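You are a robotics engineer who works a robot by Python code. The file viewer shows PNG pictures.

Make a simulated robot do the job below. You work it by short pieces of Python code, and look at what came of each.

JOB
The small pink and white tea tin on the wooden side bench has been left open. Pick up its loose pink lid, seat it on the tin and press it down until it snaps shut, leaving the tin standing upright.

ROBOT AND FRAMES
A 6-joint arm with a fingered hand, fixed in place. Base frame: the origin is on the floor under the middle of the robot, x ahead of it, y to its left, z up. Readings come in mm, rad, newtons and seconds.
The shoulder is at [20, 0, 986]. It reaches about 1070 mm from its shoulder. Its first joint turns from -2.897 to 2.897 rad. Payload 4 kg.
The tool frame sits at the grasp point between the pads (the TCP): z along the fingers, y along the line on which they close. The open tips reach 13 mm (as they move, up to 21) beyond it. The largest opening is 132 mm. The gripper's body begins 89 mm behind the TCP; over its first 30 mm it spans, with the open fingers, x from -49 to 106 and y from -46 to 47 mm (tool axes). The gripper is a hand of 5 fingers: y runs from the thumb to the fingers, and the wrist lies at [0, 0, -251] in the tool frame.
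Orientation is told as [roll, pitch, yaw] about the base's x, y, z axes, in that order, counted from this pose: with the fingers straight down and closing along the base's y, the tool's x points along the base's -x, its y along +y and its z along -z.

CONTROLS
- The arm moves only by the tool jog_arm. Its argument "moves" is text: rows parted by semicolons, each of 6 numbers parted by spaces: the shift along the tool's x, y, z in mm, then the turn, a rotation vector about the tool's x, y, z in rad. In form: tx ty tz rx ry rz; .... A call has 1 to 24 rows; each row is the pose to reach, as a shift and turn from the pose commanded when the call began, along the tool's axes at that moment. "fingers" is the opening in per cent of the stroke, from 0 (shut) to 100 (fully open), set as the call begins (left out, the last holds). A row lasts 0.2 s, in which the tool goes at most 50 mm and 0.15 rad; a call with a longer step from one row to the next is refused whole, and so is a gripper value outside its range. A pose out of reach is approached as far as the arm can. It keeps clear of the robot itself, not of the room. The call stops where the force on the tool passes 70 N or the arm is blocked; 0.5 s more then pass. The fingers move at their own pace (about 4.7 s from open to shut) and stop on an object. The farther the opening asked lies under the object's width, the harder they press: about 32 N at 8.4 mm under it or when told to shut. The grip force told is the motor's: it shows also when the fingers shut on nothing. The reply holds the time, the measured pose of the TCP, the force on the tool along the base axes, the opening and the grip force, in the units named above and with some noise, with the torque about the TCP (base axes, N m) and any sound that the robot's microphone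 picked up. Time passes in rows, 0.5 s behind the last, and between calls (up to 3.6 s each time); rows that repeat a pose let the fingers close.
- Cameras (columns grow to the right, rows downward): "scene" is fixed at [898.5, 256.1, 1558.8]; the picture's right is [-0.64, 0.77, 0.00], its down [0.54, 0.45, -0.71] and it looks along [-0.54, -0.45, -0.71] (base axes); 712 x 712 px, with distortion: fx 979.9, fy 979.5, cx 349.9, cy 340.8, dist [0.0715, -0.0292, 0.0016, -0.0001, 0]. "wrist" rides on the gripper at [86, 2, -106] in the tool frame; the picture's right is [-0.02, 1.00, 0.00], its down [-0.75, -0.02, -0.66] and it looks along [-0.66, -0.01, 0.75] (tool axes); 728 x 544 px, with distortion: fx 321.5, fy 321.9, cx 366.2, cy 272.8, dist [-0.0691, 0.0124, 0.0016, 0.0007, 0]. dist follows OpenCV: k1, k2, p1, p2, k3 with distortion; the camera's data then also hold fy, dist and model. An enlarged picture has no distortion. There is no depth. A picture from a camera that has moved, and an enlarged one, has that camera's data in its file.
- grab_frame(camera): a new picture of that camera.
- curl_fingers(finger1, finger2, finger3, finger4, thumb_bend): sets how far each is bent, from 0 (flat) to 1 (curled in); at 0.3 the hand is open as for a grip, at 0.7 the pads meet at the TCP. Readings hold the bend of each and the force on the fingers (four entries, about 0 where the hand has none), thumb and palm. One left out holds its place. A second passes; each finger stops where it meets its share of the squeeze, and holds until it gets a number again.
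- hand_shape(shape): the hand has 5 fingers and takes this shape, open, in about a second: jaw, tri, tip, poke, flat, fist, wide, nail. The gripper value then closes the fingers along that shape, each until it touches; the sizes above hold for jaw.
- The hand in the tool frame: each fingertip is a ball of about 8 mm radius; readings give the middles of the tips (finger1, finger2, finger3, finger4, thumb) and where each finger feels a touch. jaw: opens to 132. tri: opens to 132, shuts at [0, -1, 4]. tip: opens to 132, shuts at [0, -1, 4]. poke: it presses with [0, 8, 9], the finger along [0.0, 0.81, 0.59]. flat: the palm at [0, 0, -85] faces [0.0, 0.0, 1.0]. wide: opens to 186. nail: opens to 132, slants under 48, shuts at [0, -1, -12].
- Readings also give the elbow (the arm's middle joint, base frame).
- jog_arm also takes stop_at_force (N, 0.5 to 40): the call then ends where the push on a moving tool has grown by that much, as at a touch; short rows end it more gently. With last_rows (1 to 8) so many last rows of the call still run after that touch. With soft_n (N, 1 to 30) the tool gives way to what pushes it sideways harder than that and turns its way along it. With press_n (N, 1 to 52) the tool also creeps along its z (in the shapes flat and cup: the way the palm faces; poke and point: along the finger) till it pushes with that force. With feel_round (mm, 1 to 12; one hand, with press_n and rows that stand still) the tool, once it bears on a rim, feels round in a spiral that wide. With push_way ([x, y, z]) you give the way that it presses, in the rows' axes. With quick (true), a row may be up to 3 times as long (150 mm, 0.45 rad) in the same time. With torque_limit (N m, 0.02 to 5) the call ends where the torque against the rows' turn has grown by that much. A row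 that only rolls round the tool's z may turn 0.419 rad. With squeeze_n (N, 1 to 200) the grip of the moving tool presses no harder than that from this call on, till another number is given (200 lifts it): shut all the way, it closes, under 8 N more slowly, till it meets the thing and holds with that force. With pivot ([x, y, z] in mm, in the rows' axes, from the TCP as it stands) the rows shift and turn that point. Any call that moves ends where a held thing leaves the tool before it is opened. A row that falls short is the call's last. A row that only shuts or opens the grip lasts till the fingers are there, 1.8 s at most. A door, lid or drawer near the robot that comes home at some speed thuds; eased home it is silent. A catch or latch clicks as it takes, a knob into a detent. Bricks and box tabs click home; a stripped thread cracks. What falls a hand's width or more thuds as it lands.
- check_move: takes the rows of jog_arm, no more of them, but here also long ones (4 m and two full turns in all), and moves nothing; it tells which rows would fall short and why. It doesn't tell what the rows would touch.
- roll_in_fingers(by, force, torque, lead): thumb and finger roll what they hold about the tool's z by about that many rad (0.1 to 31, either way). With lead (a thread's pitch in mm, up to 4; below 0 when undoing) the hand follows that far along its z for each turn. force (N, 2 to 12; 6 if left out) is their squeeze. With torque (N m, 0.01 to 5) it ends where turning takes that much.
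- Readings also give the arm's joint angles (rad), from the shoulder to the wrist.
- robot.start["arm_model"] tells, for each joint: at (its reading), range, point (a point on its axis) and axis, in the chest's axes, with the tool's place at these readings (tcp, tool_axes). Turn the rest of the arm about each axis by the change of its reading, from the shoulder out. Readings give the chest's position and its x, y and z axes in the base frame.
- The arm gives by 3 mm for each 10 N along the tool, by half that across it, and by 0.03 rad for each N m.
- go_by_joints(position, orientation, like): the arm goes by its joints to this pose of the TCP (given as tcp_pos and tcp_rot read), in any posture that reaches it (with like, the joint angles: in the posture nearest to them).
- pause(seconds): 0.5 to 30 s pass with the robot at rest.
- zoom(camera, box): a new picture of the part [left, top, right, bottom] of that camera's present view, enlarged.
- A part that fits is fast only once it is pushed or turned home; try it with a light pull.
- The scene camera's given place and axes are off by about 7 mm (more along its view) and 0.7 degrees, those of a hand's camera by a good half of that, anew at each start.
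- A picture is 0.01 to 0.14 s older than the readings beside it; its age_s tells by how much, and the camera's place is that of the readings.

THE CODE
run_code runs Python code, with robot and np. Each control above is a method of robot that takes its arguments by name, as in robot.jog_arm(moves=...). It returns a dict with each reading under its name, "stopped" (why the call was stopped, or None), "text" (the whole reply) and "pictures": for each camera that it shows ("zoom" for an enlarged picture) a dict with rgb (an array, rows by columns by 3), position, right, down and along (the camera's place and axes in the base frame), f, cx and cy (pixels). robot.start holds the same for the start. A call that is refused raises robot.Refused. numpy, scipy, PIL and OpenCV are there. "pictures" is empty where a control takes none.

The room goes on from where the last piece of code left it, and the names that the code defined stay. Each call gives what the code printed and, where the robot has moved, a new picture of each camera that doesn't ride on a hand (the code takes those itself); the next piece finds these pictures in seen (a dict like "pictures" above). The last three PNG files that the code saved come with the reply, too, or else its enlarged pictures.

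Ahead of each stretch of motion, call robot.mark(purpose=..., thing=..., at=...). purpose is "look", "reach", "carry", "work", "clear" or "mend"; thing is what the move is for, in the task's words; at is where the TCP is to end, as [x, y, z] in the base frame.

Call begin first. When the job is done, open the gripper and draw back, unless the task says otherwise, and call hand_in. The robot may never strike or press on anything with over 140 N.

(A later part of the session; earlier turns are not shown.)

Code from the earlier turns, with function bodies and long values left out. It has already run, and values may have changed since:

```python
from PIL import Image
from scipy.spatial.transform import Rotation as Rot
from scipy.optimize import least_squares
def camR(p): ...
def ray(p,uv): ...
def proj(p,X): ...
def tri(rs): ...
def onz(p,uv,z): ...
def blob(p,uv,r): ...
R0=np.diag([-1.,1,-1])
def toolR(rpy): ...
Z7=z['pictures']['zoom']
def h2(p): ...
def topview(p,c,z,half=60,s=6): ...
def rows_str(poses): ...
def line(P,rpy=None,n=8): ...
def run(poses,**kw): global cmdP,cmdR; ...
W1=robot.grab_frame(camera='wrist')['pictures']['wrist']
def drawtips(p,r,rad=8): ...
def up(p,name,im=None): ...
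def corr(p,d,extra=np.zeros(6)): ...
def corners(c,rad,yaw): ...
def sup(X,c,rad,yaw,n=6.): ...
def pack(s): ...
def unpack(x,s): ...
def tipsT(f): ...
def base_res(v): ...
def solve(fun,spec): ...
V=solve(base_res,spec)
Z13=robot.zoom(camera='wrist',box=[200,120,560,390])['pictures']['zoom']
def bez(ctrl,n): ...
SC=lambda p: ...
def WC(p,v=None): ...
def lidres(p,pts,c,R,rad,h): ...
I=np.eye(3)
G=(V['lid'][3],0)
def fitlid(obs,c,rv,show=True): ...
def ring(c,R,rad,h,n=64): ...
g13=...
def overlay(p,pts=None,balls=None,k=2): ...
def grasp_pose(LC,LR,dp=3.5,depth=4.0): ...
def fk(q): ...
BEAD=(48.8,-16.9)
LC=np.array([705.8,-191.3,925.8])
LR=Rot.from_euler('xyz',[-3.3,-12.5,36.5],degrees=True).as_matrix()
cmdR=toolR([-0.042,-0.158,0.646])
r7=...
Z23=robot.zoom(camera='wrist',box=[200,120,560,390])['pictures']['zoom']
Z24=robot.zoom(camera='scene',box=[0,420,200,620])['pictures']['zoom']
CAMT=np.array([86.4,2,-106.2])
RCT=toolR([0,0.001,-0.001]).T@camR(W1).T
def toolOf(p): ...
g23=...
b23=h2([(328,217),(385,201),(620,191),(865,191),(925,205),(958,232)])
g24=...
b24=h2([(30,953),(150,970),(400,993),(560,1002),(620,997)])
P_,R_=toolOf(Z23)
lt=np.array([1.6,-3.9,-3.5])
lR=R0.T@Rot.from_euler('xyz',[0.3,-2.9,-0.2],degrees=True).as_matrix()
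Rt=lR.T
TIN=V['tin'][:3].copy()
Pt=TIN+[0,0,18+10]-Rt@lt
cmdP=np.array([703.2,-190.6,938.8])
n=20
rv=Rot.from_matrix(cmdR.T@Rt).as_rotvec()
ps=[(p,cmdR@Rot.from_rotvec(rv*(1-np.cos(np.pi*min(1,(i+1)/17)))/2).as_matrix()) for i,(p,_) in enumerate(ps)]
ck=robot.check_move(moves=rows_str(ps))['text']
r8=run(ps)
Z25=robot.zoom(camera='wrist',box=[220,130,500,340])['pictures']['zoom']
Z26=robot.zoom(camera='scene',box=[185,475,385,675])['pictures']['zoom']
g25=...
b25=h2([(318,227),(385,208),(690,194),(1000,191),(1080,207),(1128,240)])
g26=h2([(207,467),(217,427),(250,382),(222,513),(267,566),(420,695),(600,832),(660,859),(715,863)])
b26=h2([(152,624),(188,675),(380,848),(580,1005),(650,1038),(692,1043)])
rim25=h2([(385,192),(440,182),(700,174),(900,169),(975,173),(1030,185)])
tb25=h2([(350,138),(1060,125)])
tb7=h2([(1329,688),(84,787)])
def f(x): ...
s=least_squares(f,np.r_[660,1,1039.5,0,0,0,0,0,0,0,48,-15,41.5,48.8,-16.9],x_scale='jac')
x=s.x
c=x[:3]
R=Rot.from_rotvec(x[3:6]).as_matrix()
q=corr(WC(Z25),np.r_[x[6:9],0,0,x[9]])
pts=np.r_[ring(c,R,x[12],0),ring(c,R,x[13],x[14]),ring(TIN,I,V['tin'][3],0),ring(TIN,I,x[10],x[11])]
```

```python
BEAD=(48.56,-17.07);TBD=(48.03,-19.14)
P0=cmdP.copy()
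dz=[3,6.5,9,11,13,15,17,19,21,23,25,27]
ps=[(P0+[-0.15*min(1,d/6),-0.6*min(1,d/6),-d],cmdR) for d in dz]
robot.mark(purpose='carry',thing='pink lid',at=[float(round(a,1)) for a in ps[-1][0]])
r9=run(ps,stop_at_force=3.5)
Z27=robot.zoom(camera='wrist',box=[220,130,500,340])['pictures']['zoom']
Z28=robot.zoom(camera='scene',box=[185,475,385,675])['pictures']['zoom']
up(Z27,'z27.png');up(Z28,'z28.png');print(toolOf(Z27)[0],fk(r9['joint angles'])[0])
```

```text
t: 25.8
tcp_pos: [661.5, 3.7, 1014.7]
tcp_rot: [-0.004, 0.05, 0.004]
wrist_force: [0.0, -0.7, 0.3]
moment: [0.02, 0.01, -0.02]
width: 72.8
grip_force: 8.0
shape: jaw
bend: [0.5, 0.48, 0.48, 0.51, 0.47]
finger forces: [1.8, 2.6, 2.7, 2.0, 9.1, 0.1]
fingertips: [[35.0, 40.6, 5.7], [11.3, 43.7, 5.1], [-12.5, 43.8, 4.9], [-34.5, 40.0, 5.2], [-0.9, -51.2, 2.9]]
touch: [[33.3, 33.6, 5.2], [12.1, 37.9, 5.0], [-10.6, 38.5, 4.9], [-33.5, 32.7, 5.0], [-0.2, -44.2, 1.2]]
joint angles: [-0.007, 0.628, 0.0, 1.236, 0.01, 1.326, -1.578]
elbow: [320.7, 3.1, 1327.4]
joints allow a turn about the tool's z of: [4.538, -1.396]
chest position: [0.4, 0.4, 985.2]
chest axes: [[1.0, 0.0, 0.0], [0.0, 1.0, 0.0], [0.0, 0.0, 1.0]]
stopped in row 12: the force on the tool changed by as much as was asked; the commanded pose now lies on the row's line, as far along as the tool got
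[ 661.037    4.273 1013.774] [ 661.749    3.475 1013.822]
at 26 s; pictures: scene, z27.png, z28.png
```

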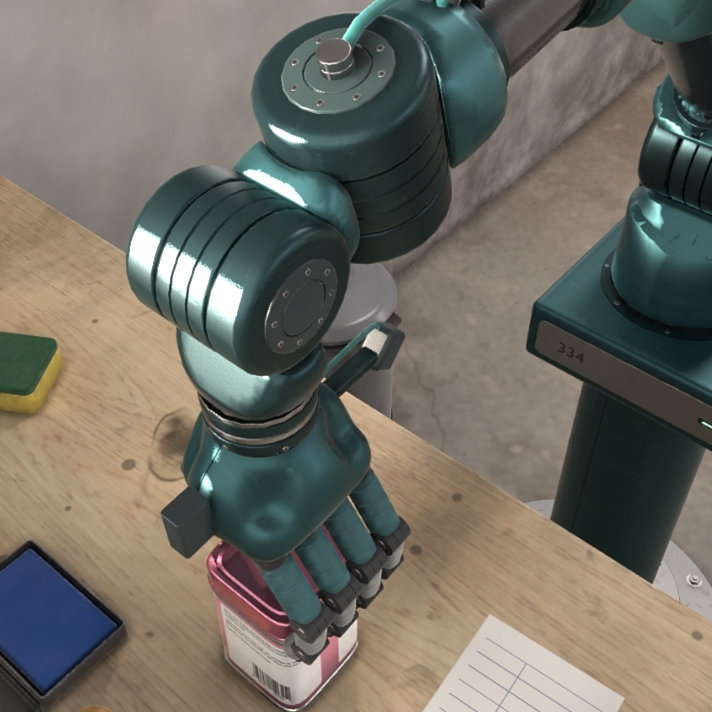

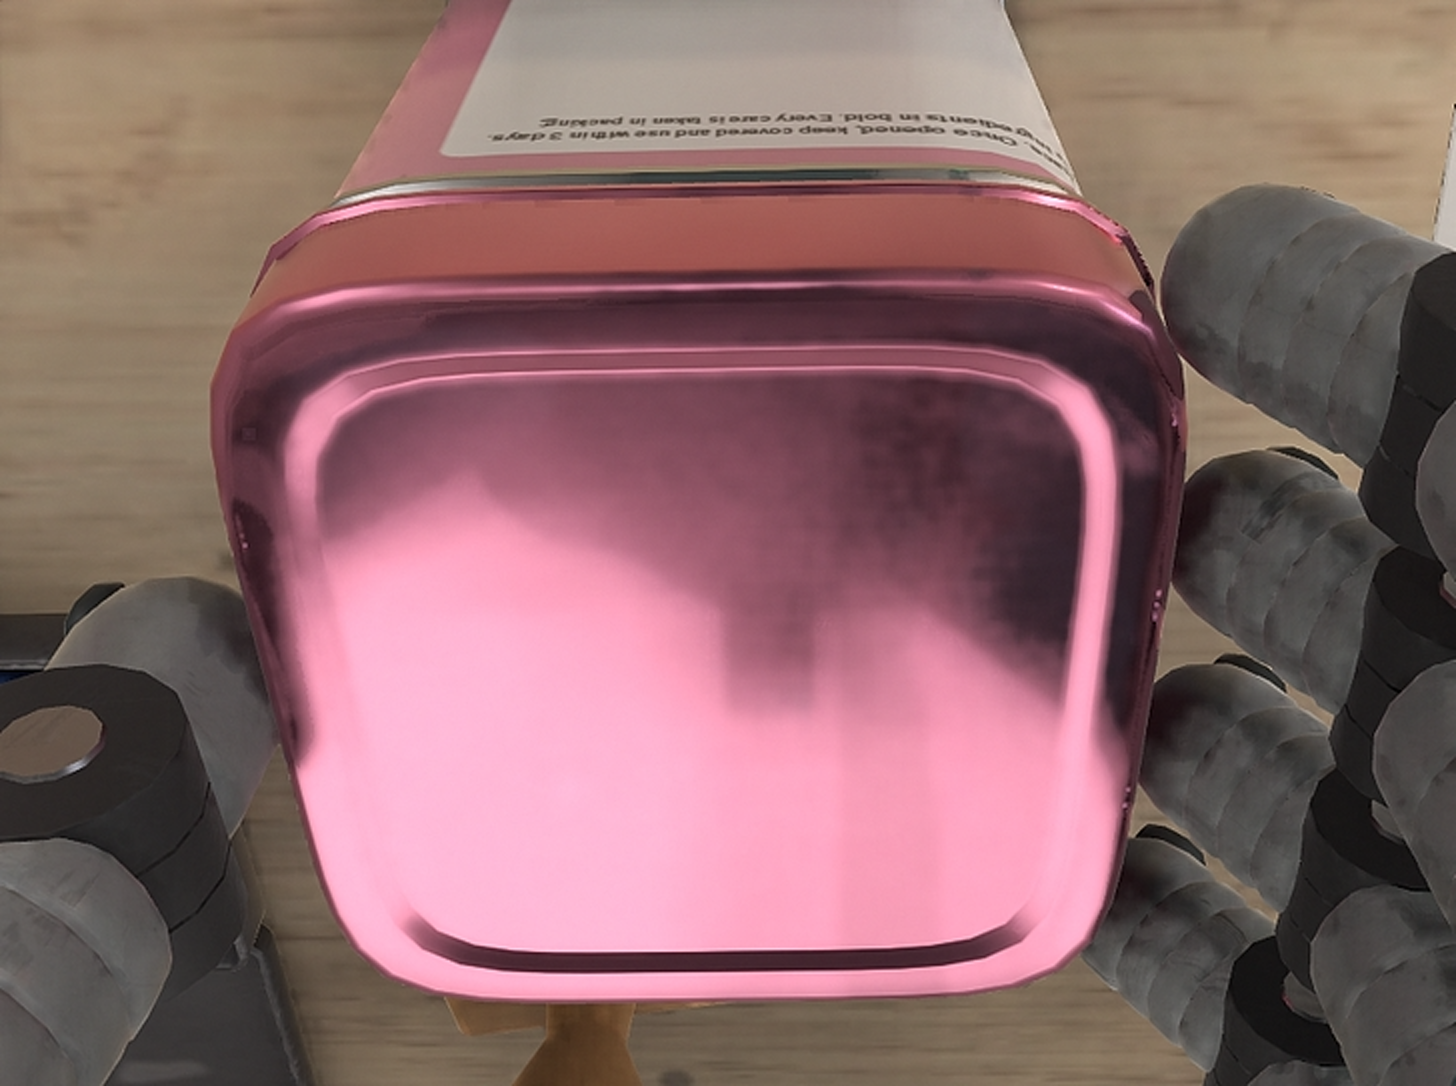

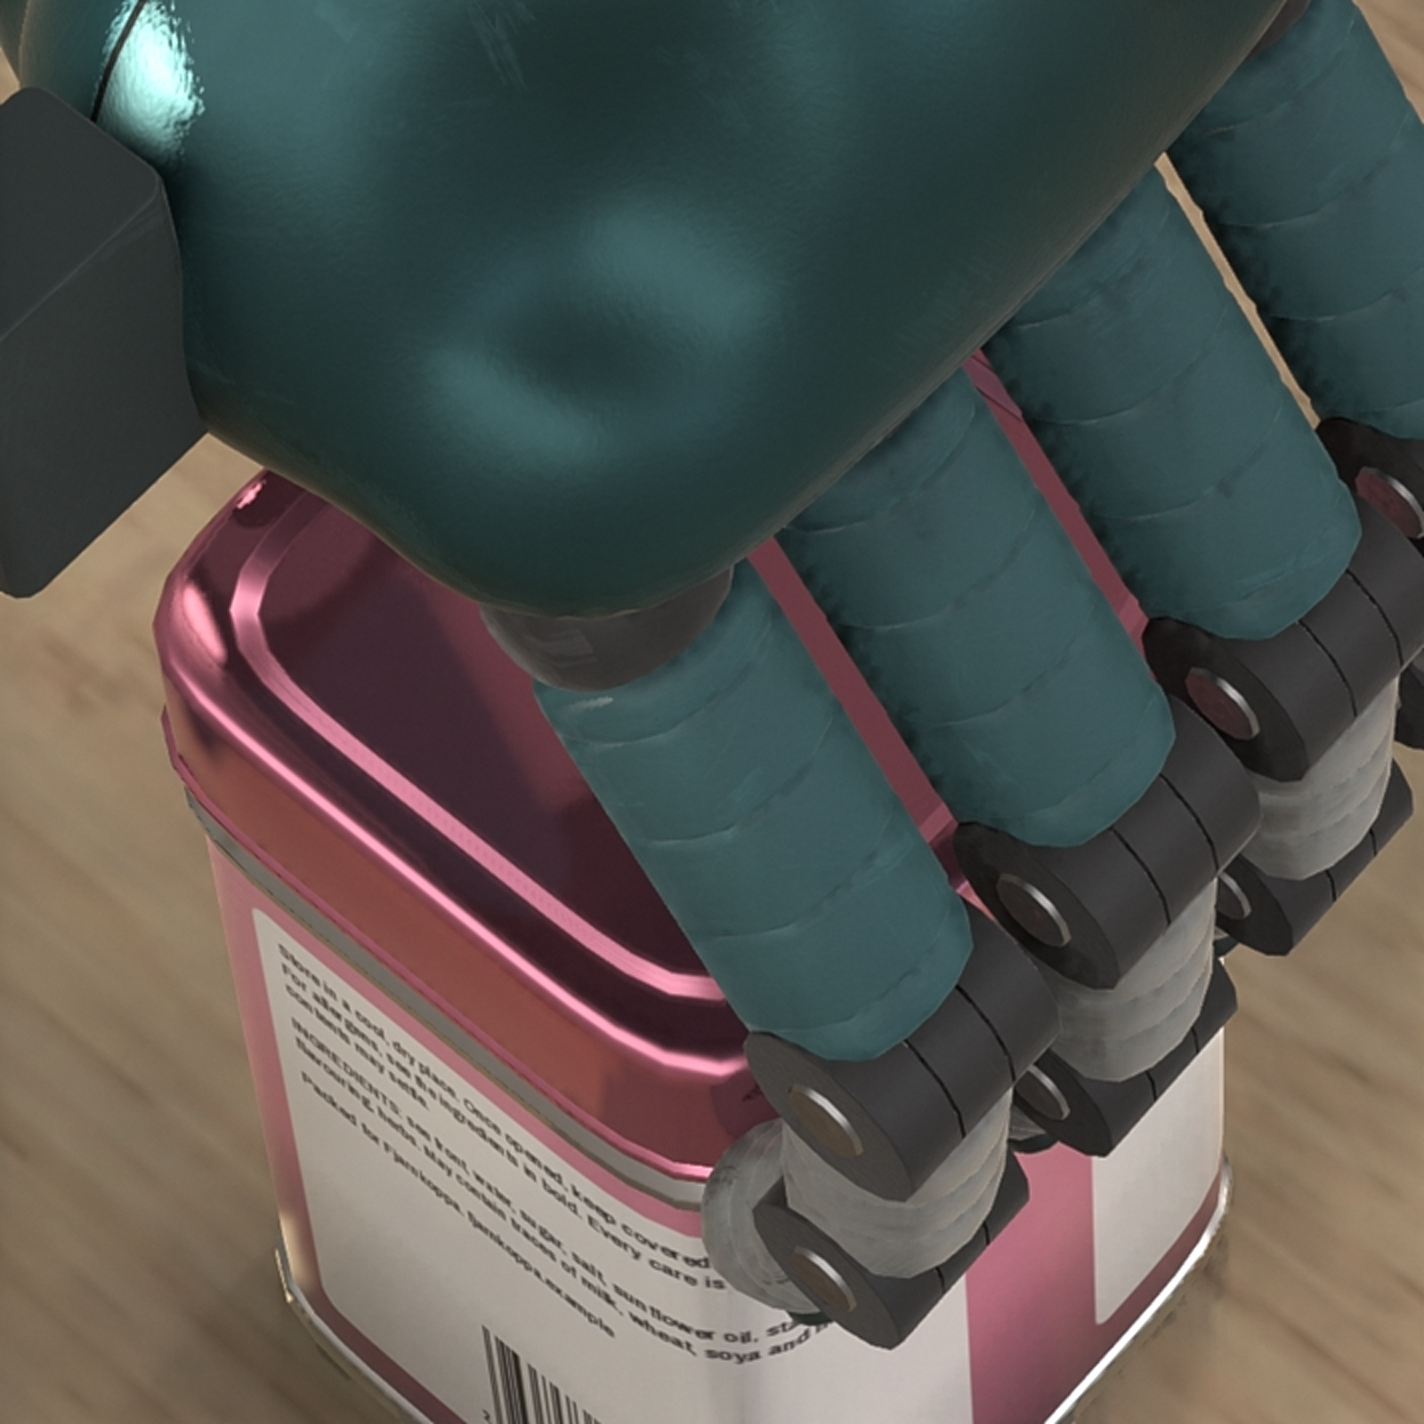

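```python
cmdP=np.array([661.3,4.0,1014.0])
robot.mark(purpose='reach',thing='pink lid',at=[660,-3,1039])
r=run([(cmdP,cmdR)],fingers=70)
assert max(r['finger forces'])<0.6
ps=line([660,1.5,1041],[0,0,0],n=4)
r=run(ps)
r10=run(line([660,-3,1039],[0,0,0],n=13),fingers=0)
Z29=robot.zoom(camera='wrist',box=[200,100,560,370])['pictures']['zoom']
Z30=robot.zoom(camera='scene',box=[185,475,385,675])['pictures']['zoom']
up(Z29,'z29.png');up(Z30,'z30.png')
```

```text
t: 27.4
tcp_pos: [661.5, 3.7, 1014.4]
tcp_rot: [-0.006, 0.05, 0.004]
wrist_force: [0.6, 0.1, -0.3]
mean force: [-0.11, 0.02, 0.45]
moment: [0.01, 0.04, -0.02]
width: 91.0
grip_force: 0.1
shape: jaw
bend: [0.42, 0.42, 0.42, 0.42, 0.43]
finger forces: [0.0, 0.0, 0.1, 0.0, 0.1, 0.0]
fingertips: [[35.0, 54.3, 6.7], [12.0, 54.0, 5.6], [-11.3, 54.1, 6.0], [-34.7, 54.0, 5.4], [-0.9, -56.7, 3.2]]
joint angles: [-0.009, 0.628, 0.0, 1.237, 0.012, 1.325, -1.58]
elbow: [320.7, 3.1, 1327.4]
joints allow a turn about the tool's z of: [4.538, -1.396]
chest position: [0.4, 0.4, 985.2]
chest axes: [[1.0, 0.0, 0.0], [0.0, 1.0, 0.0], [0.0, 0.0, 1.0]]
t: 28.6
tcp_pos: [660.8, 1.3, 1040.6]
tcp_rot: [0.002, 0.001, -0.001]
wrist_force: [-0.9, 0.2, -1.0]
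moment: [-0.02, 0.01, 0.01]
width: 91.1
grip_force: 0.0
shape: jaw
bend: [0.42, 0.42, 0.42, 0.42, 0.43]
finger forces: [0.0, 0.0, 0.0, 0.0, 0.0, 0.0]
fingertips: [[35.0, 54.3, 6.7], [12.0, 54.0, 5.6], [-11.3, 53.5, 4.6], [-34.7, 54.0, 5.4], [-0.9, -56.7, 3.2]]
joint angles: [0.0, 0.581, 0.0, 1.244, -0.005, 1.314, -1.564]
elbow: [304.7, -0.2, 1342.8]
joints allow a turn about the tool's z of: [4.538, -1.396]
chest position: [0.4, 0.4, 985.2]
chest axes: [[1.0, 0.0, 0.0], [0.0, 1.0, 0.0], [0.0, 0.0, 1.0]]
t: 35.0
tcp_pos: [659.2, -3.2, 1038.4]
tcp_rot: [0.002, 0.001, -0.001]
wrist_force: [0.2, 0.3, 0.4]
moment: [-0.01, -0.01, -0.05]
width: 0.0
grip_force: 2.7
shape: jaw
bend: [0.72, 0.72, 0.72, 0.72, 0.7]
finger forces: [0.0, 0.0, 0.0, 0.1, 0.0, 0.1]
fingertips: [[34.8, 3.2, 3.9], [12.2, 4.4, 4.9], [-11.9, 4.8, 5.1], [-34.7, 2.9, 4.5], [0.7, -7.2, 1.6]]
joint angles: [0.007, 0.585, 0.0, 1.246, -0.005, 1.311, -1.571]
elbow: [306.9, 0.9, 1340.6]
joints allow a turn about the tool's z of: [4.538, -1.396]
chest position: [0.4, 0.4, 985.2]
chest axes: [[1.0, 0.0, 0.0], [0.0, 1.0, 0.0], [0.0, 0.0, 1.0]]
at 35 s; pictures: scene, z29.png, z30.png
```

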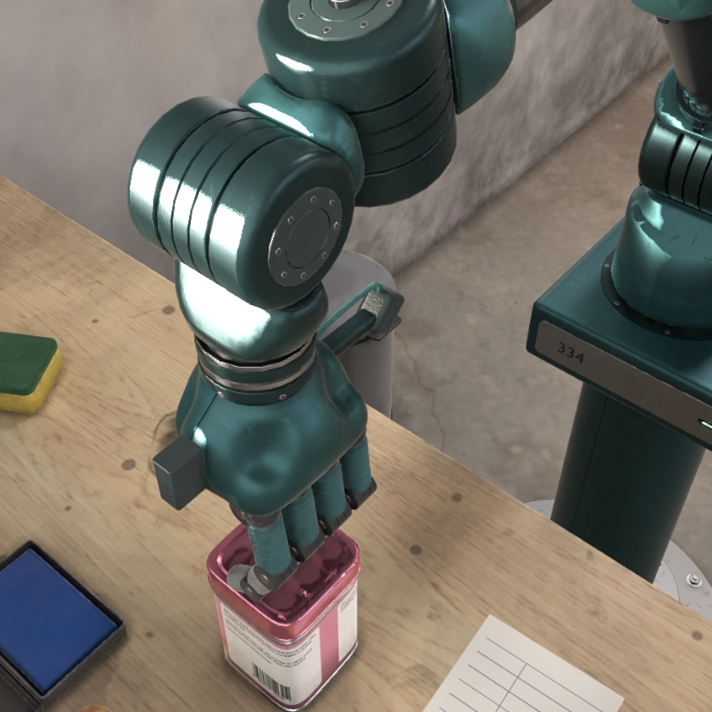

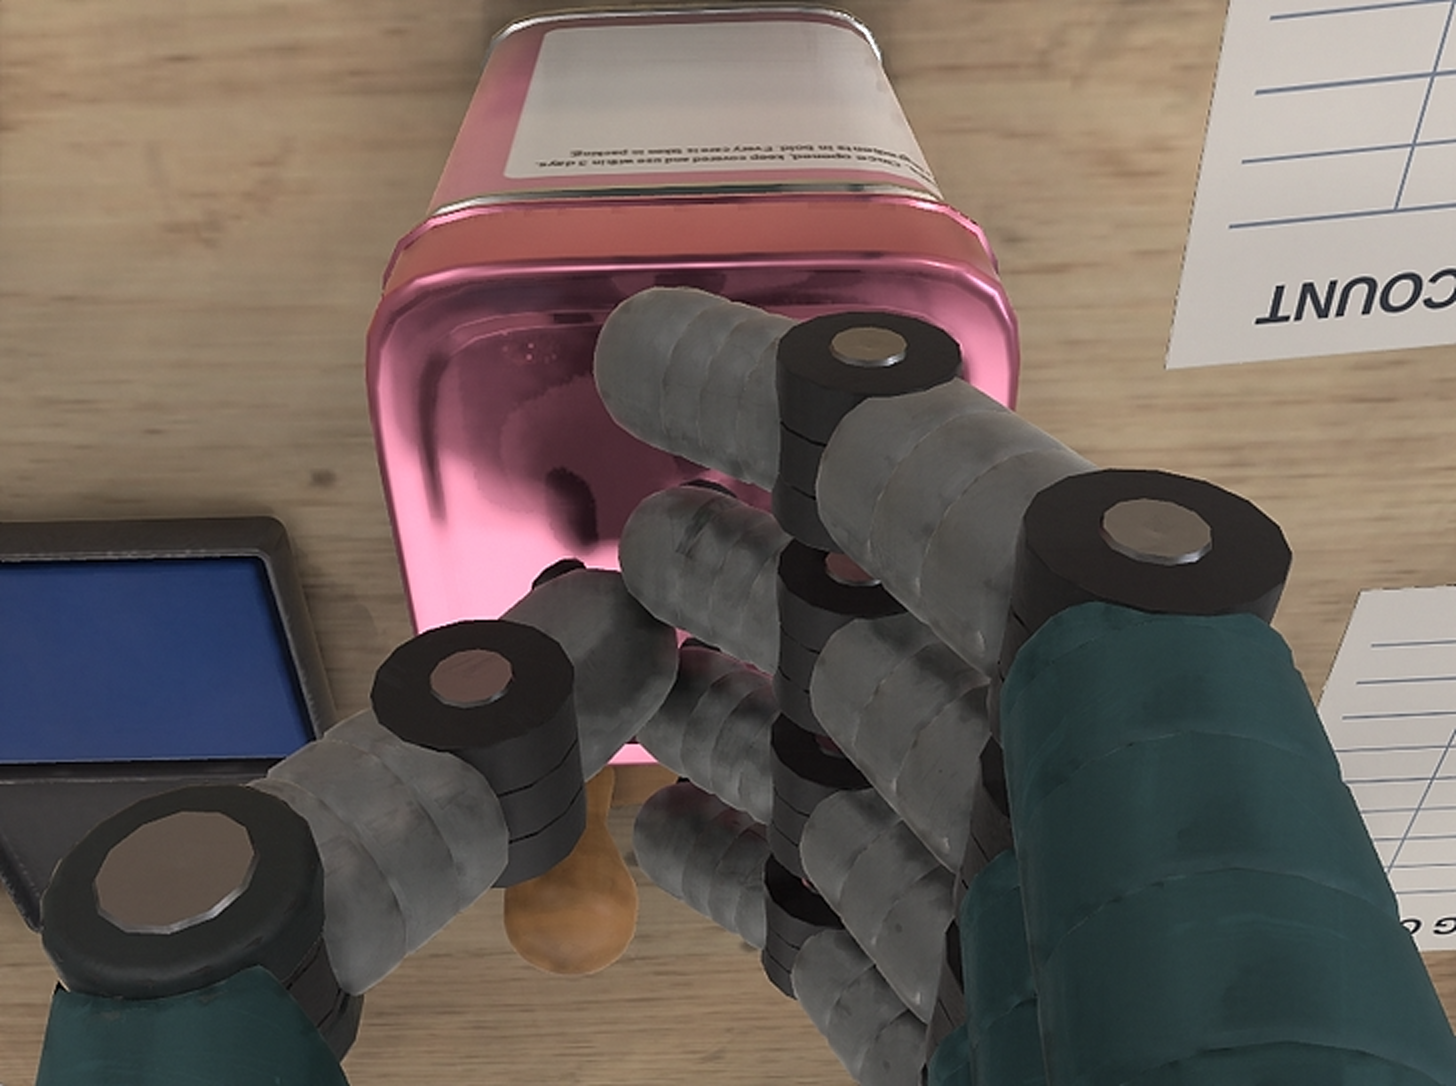

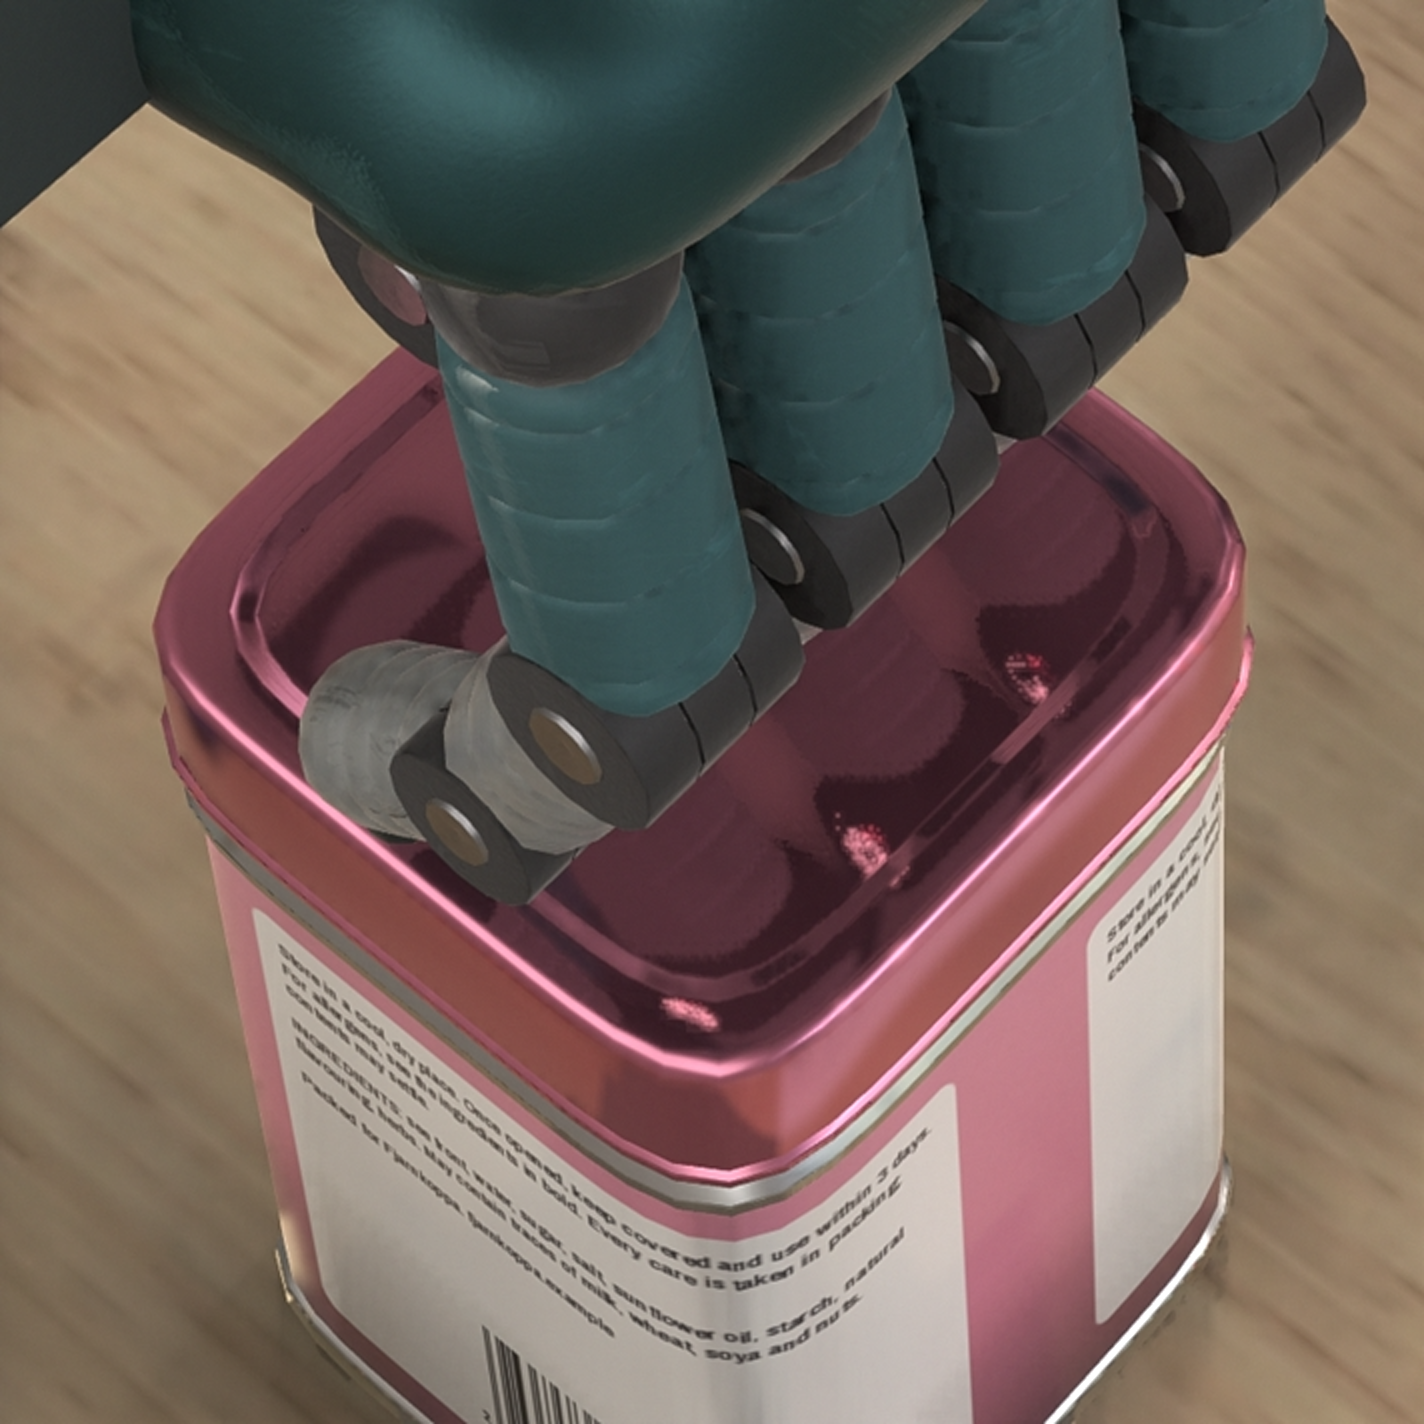

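```python
robot.mark(purpose='work',thing='pink lid',at=[660,-3,1026])
r11=run([(cmdP,cmdR)]*8,press_n=28)
Z31=robot.zoom(camera='wrist',box=[200,100,560,370])['pictures']['zoom']
Z32=robot.zoom(camera='scene',box=[185,475,385,675])['pictures']['zoom']
up(Z31,'z31.png');up(Z32,'z32.png')
```

```text
t: 36.8
tcp_pos: [659.8, -3.5, 1030.0]
tcp_rot: [0.0, -0.006, -0.002]
wrist_force: [-1.5, 0.4, 27.1]
mean force: [-0.65, -0.25, 17.44]
moment: [-0.06, 0.1, 0.0]
width: 0.0
grip_force: 8.0
shape: jaw
bend: [0.73, 0.72, 0.72, 0.73, 0.72]
finger forces: [0.0, 9.7, 8.8, 0.0, 14.7, 0.1]
fingertips: [[35.0, 1.5, 3.7], [12.0, 2.7, 4.1], [-11.9, 2.8, 5.3], [-35.2, 0.9, 3.8], [0.1, -6.7, 1.7]]
touch: [-, [11.6, 0.8, 11.8], [-9.2, 0.7, 11.1], -, [2.1, -6.7, 12.2]]
joint angles: [0.005, 0.586, 0.0, 1.269, 0.002, 1.279, -1.576]
elbow: [305.3, -1.0, 1341.8]
joints allow a turn about the tool's z of: [4.538, -1.396]
chest position: [0.0, 0.4, 985.2]
chest axes: [[1.0, 0.0, 0.0004], [0.0, 1.0, 0.0], [-0.0004, 0.0, 1.0]]
heard: snap
at 37 s; pictures: scene, z31.png, z32.png
```

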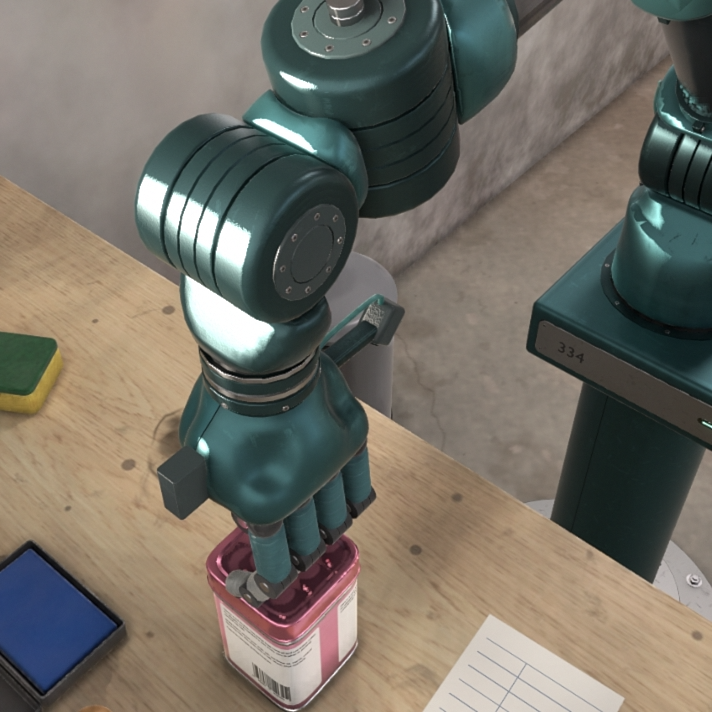

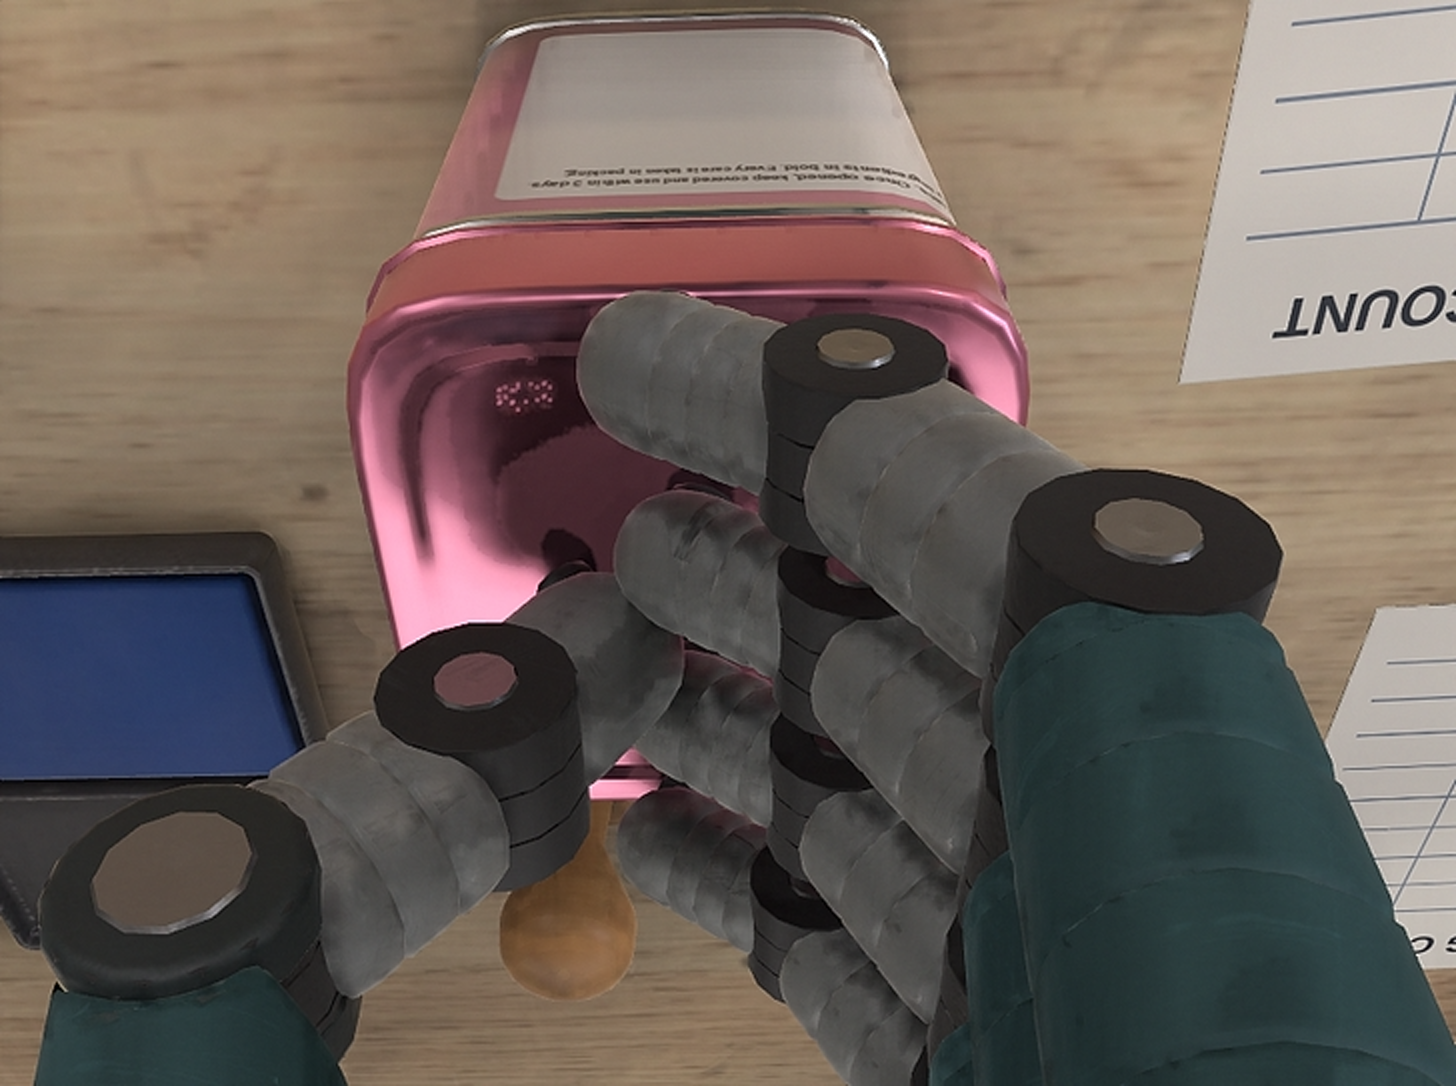

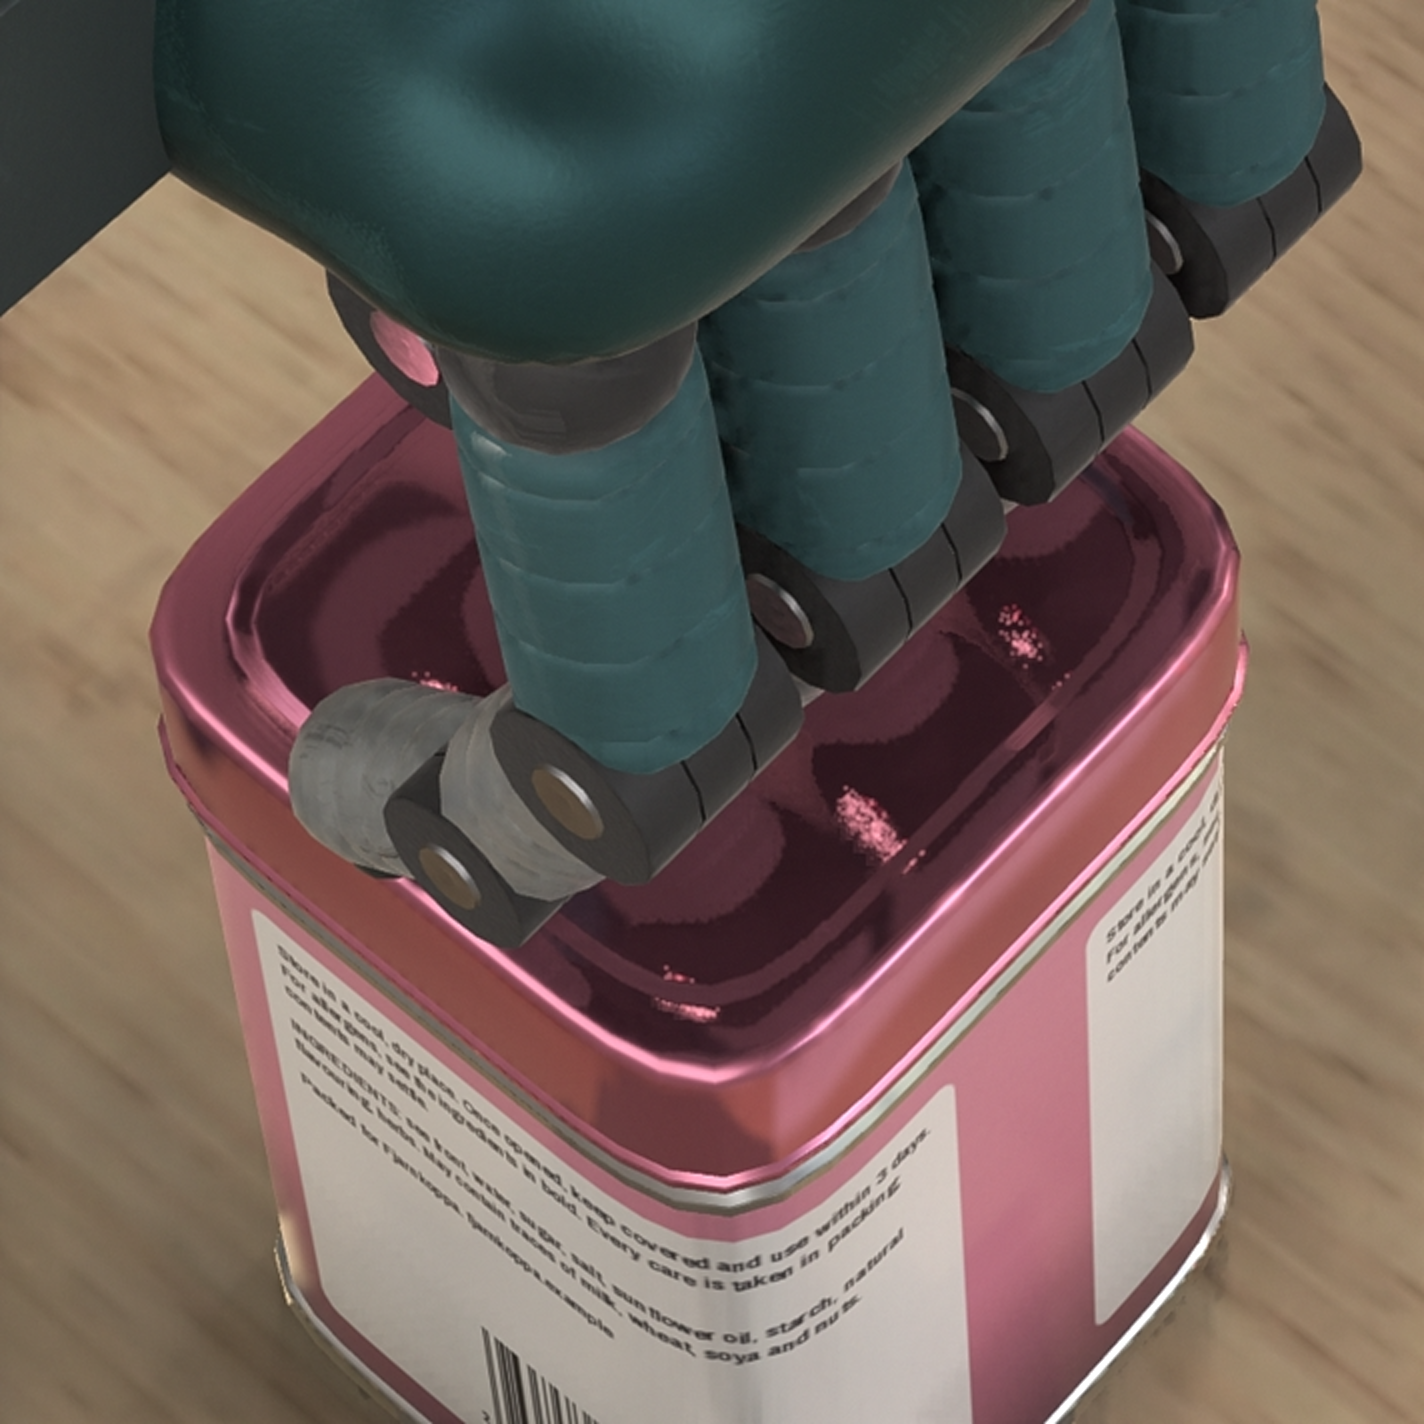

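```python
b30=h2([(178,762),(210,812),(400,985),(605,1135),(670,1166),(733,1174),(797,1156),(850,1108),(1050,905),(1200,745),(1243,688)])
b32=h2([(174,770),(207,820),(400,994),(600,1143),(665,1174),(728,1184),(793,1163),(846,1118),(1050,911),(1200,751),(1238,695)])
for b in (b30,b32):
    s=least_squares(lambda x:np.r_[lidres(SC(Z32),b,x[:3],Rot.from_rotvec(x[3:]).as_matrix(),*BEAD)/.2,(x[:2]-TIN[:2])/.5],np.r_[TIN+[0,0,4],0,0,0],x_scale='jac')
    print(s.x[:3]-TIN,np.degrees(s.x[3:]))
Z33=robot.zoom(camera='scene',box=[245,555,365,675])['pictures']['zoom'];up(Z33,'z33.png')
```

```text
[ 0.337 -0.158  3.926] [ 4.328  1.249 -0.561]
[ 0.486 -0.375  2.507] [ 3.39   0.844 -0.491]
at 37 s; pictures: z33.png
```

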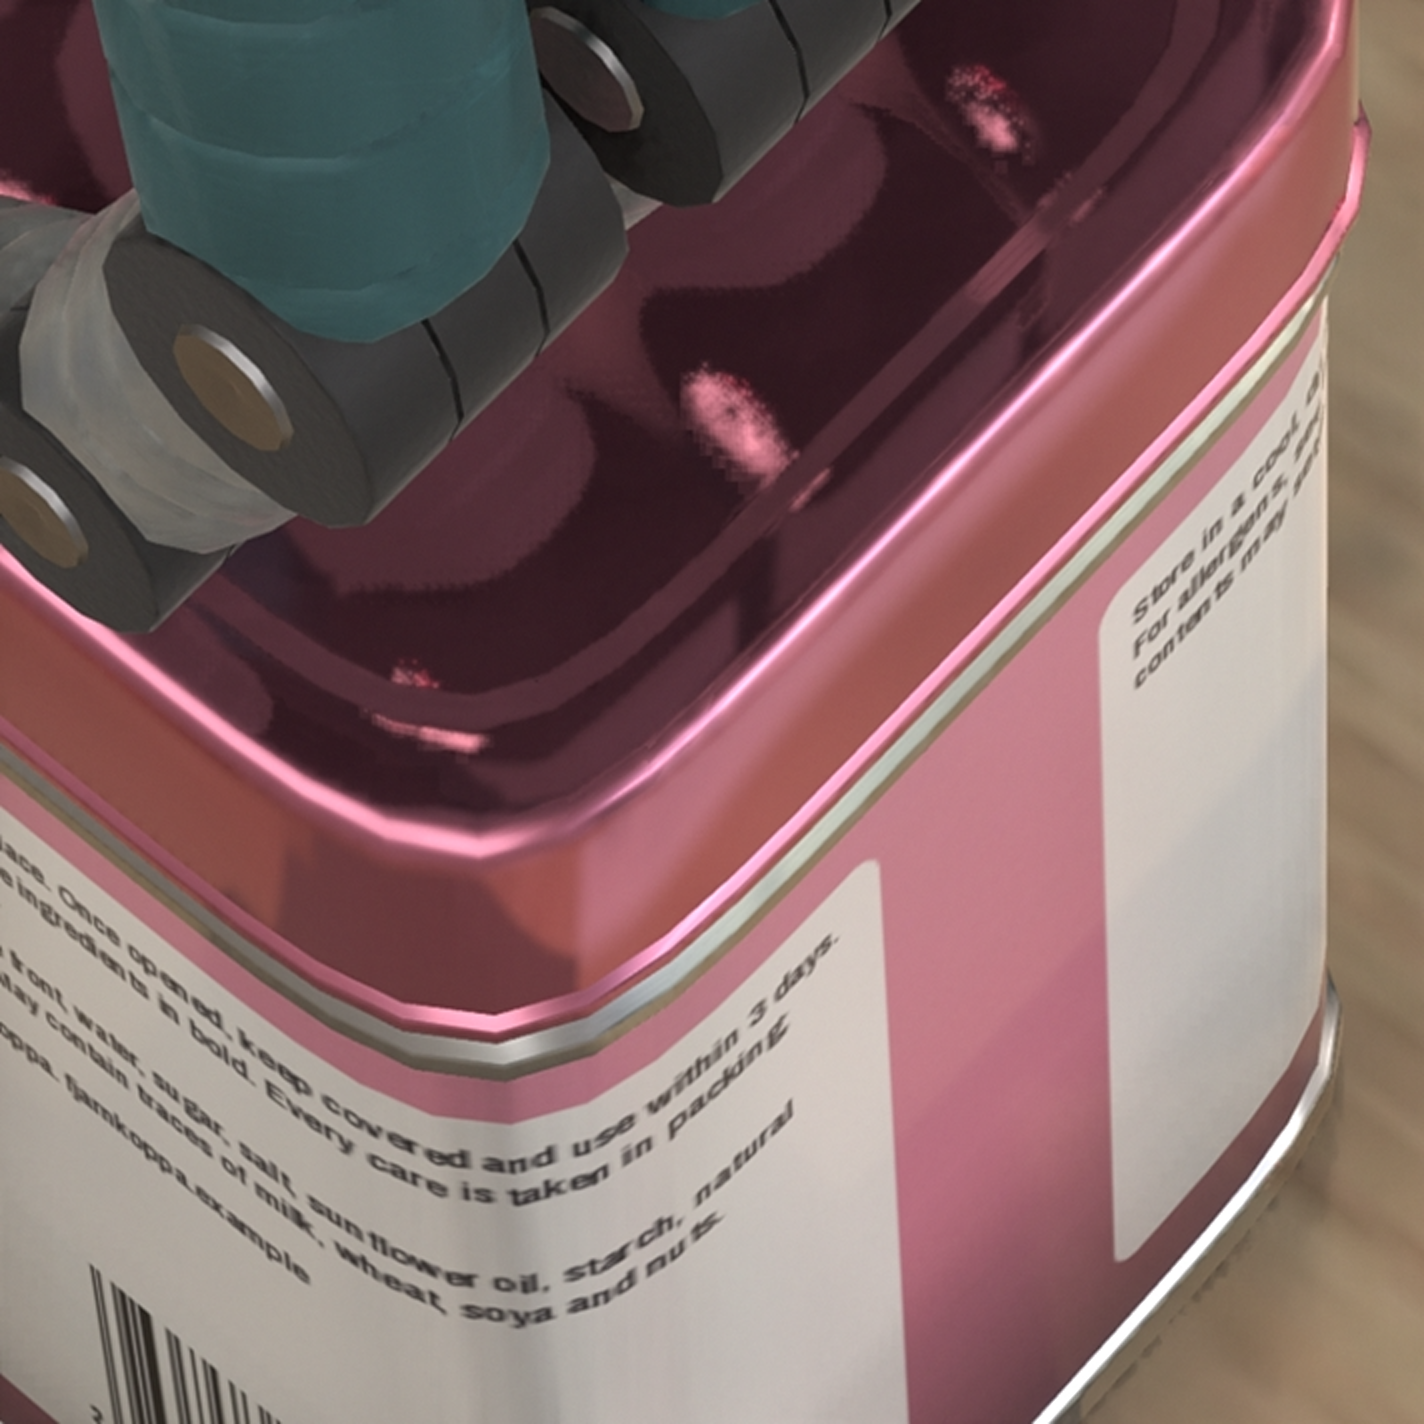

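```python
cmdP=np.array([660,-3,1022.0])
robot.mark(purpose='clear',thing='tea tin',at=[615,-3,1135])
r=run(line([660,-3,1045],n=3))
cmdP=np.array(r['tcp_pos'],float)
r12=run(bez([cmdP,cmdP+[0,0,35],[635,-3,1115],[615,-3,1135]],10),fingers=100,squeeze_n=200)
W12=robot.grab_frame(camera='wrist')['pictures']['wrist']
Z34=robot.zoom(camera='scene',box=[185,475,385,675])['pictures']['zoom']
u,v=proj(WC(W12),TIN)[0]
Z35=robot.zoom(camera='wrist',box=[int(u-90),int(v-75),int(u+90),int(v+60)])['pictures']['zoom']
Image.fromarray(W12['rgb']).save('w12.png');up(Z34,'z34.png');up(Z35,'z35.png')
```

```text
t: 37.8
tcp_pos: [658.9, -2.6, 1040.6]
tcp_rot: [0.002, 0.001, -0.002]
wrist_force: [-0.2, 0.6, -0.5]
moment: [0.02, 0.01, 0.02]
width: 0.0
grip_force: 7.9
shape: jaw
bend: [0.73, 0.72, 0.72, 0.73, 0.71]
finger forces: [0.0, 0.1, 0.1, 0.0, 0.0, 0.0]
fingertips: [[35.0, 1.5, 3.7], [12.5, 2.8, 5.8], [-11.9, 2.8, 5.3], [-35.2, 0.9, 3.8], [0.6, -6.2, 1.8]]
joint angles: [0.005, 0.583, 0.0, 1.246, -0.005, 1.312, -1.569]
elbow: [302.2, -1.9, 1341.4]
joints allow a turn about the tool's z of: [4.538, -1.396]
chest position: [0.4, 0.4, 985.2]
chest axes: [[1.0, 0.0, 0.0], [0.0, 1.0, 0.0], [0.0, 0.0, 1.0]]
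t: 40.3
tcp_pos: [614.9, -3.4, 1134.5]
tcp_rot: [0.002, 0.001, -0.002]
wrist_force: [0.2, 1.5, -0.2]
moment: [0.0, -0.01, -0.01]
width: 130.7
grip_force: 0.1
shape: jaw
bend: [0.3, 0.3, 0.3, 0.3, 0.31]
finger forces: [0.1, 0.0, 0.0, 0.1, 0.1, 0.0]
fingertips: [[35.3, 74.6, 5.3], [11.6, 72.8, 4.9], [-12.2, 74.9, 5.9], [-34.8, 73.6, 4.9], [1.0, -76.0, 3.4]]
joint angles: [0.009, 0.456, 0.0, 1.201, -0.016, 1.485, -1.562]
elbow: [254.7, -0.8, 1374.7]
joints allow a turn about the tool's z of: [4.538, -1.396]
chest position: [0.4, 0.4, 985.2]
chest axes: [[1.0, 0.0, 0.0], [0.0, 1.0, 0.0], [0.0, 0.0, 1.0]]
at 40 s; pictures: scene, w12.png, z34.png, z35.png
```

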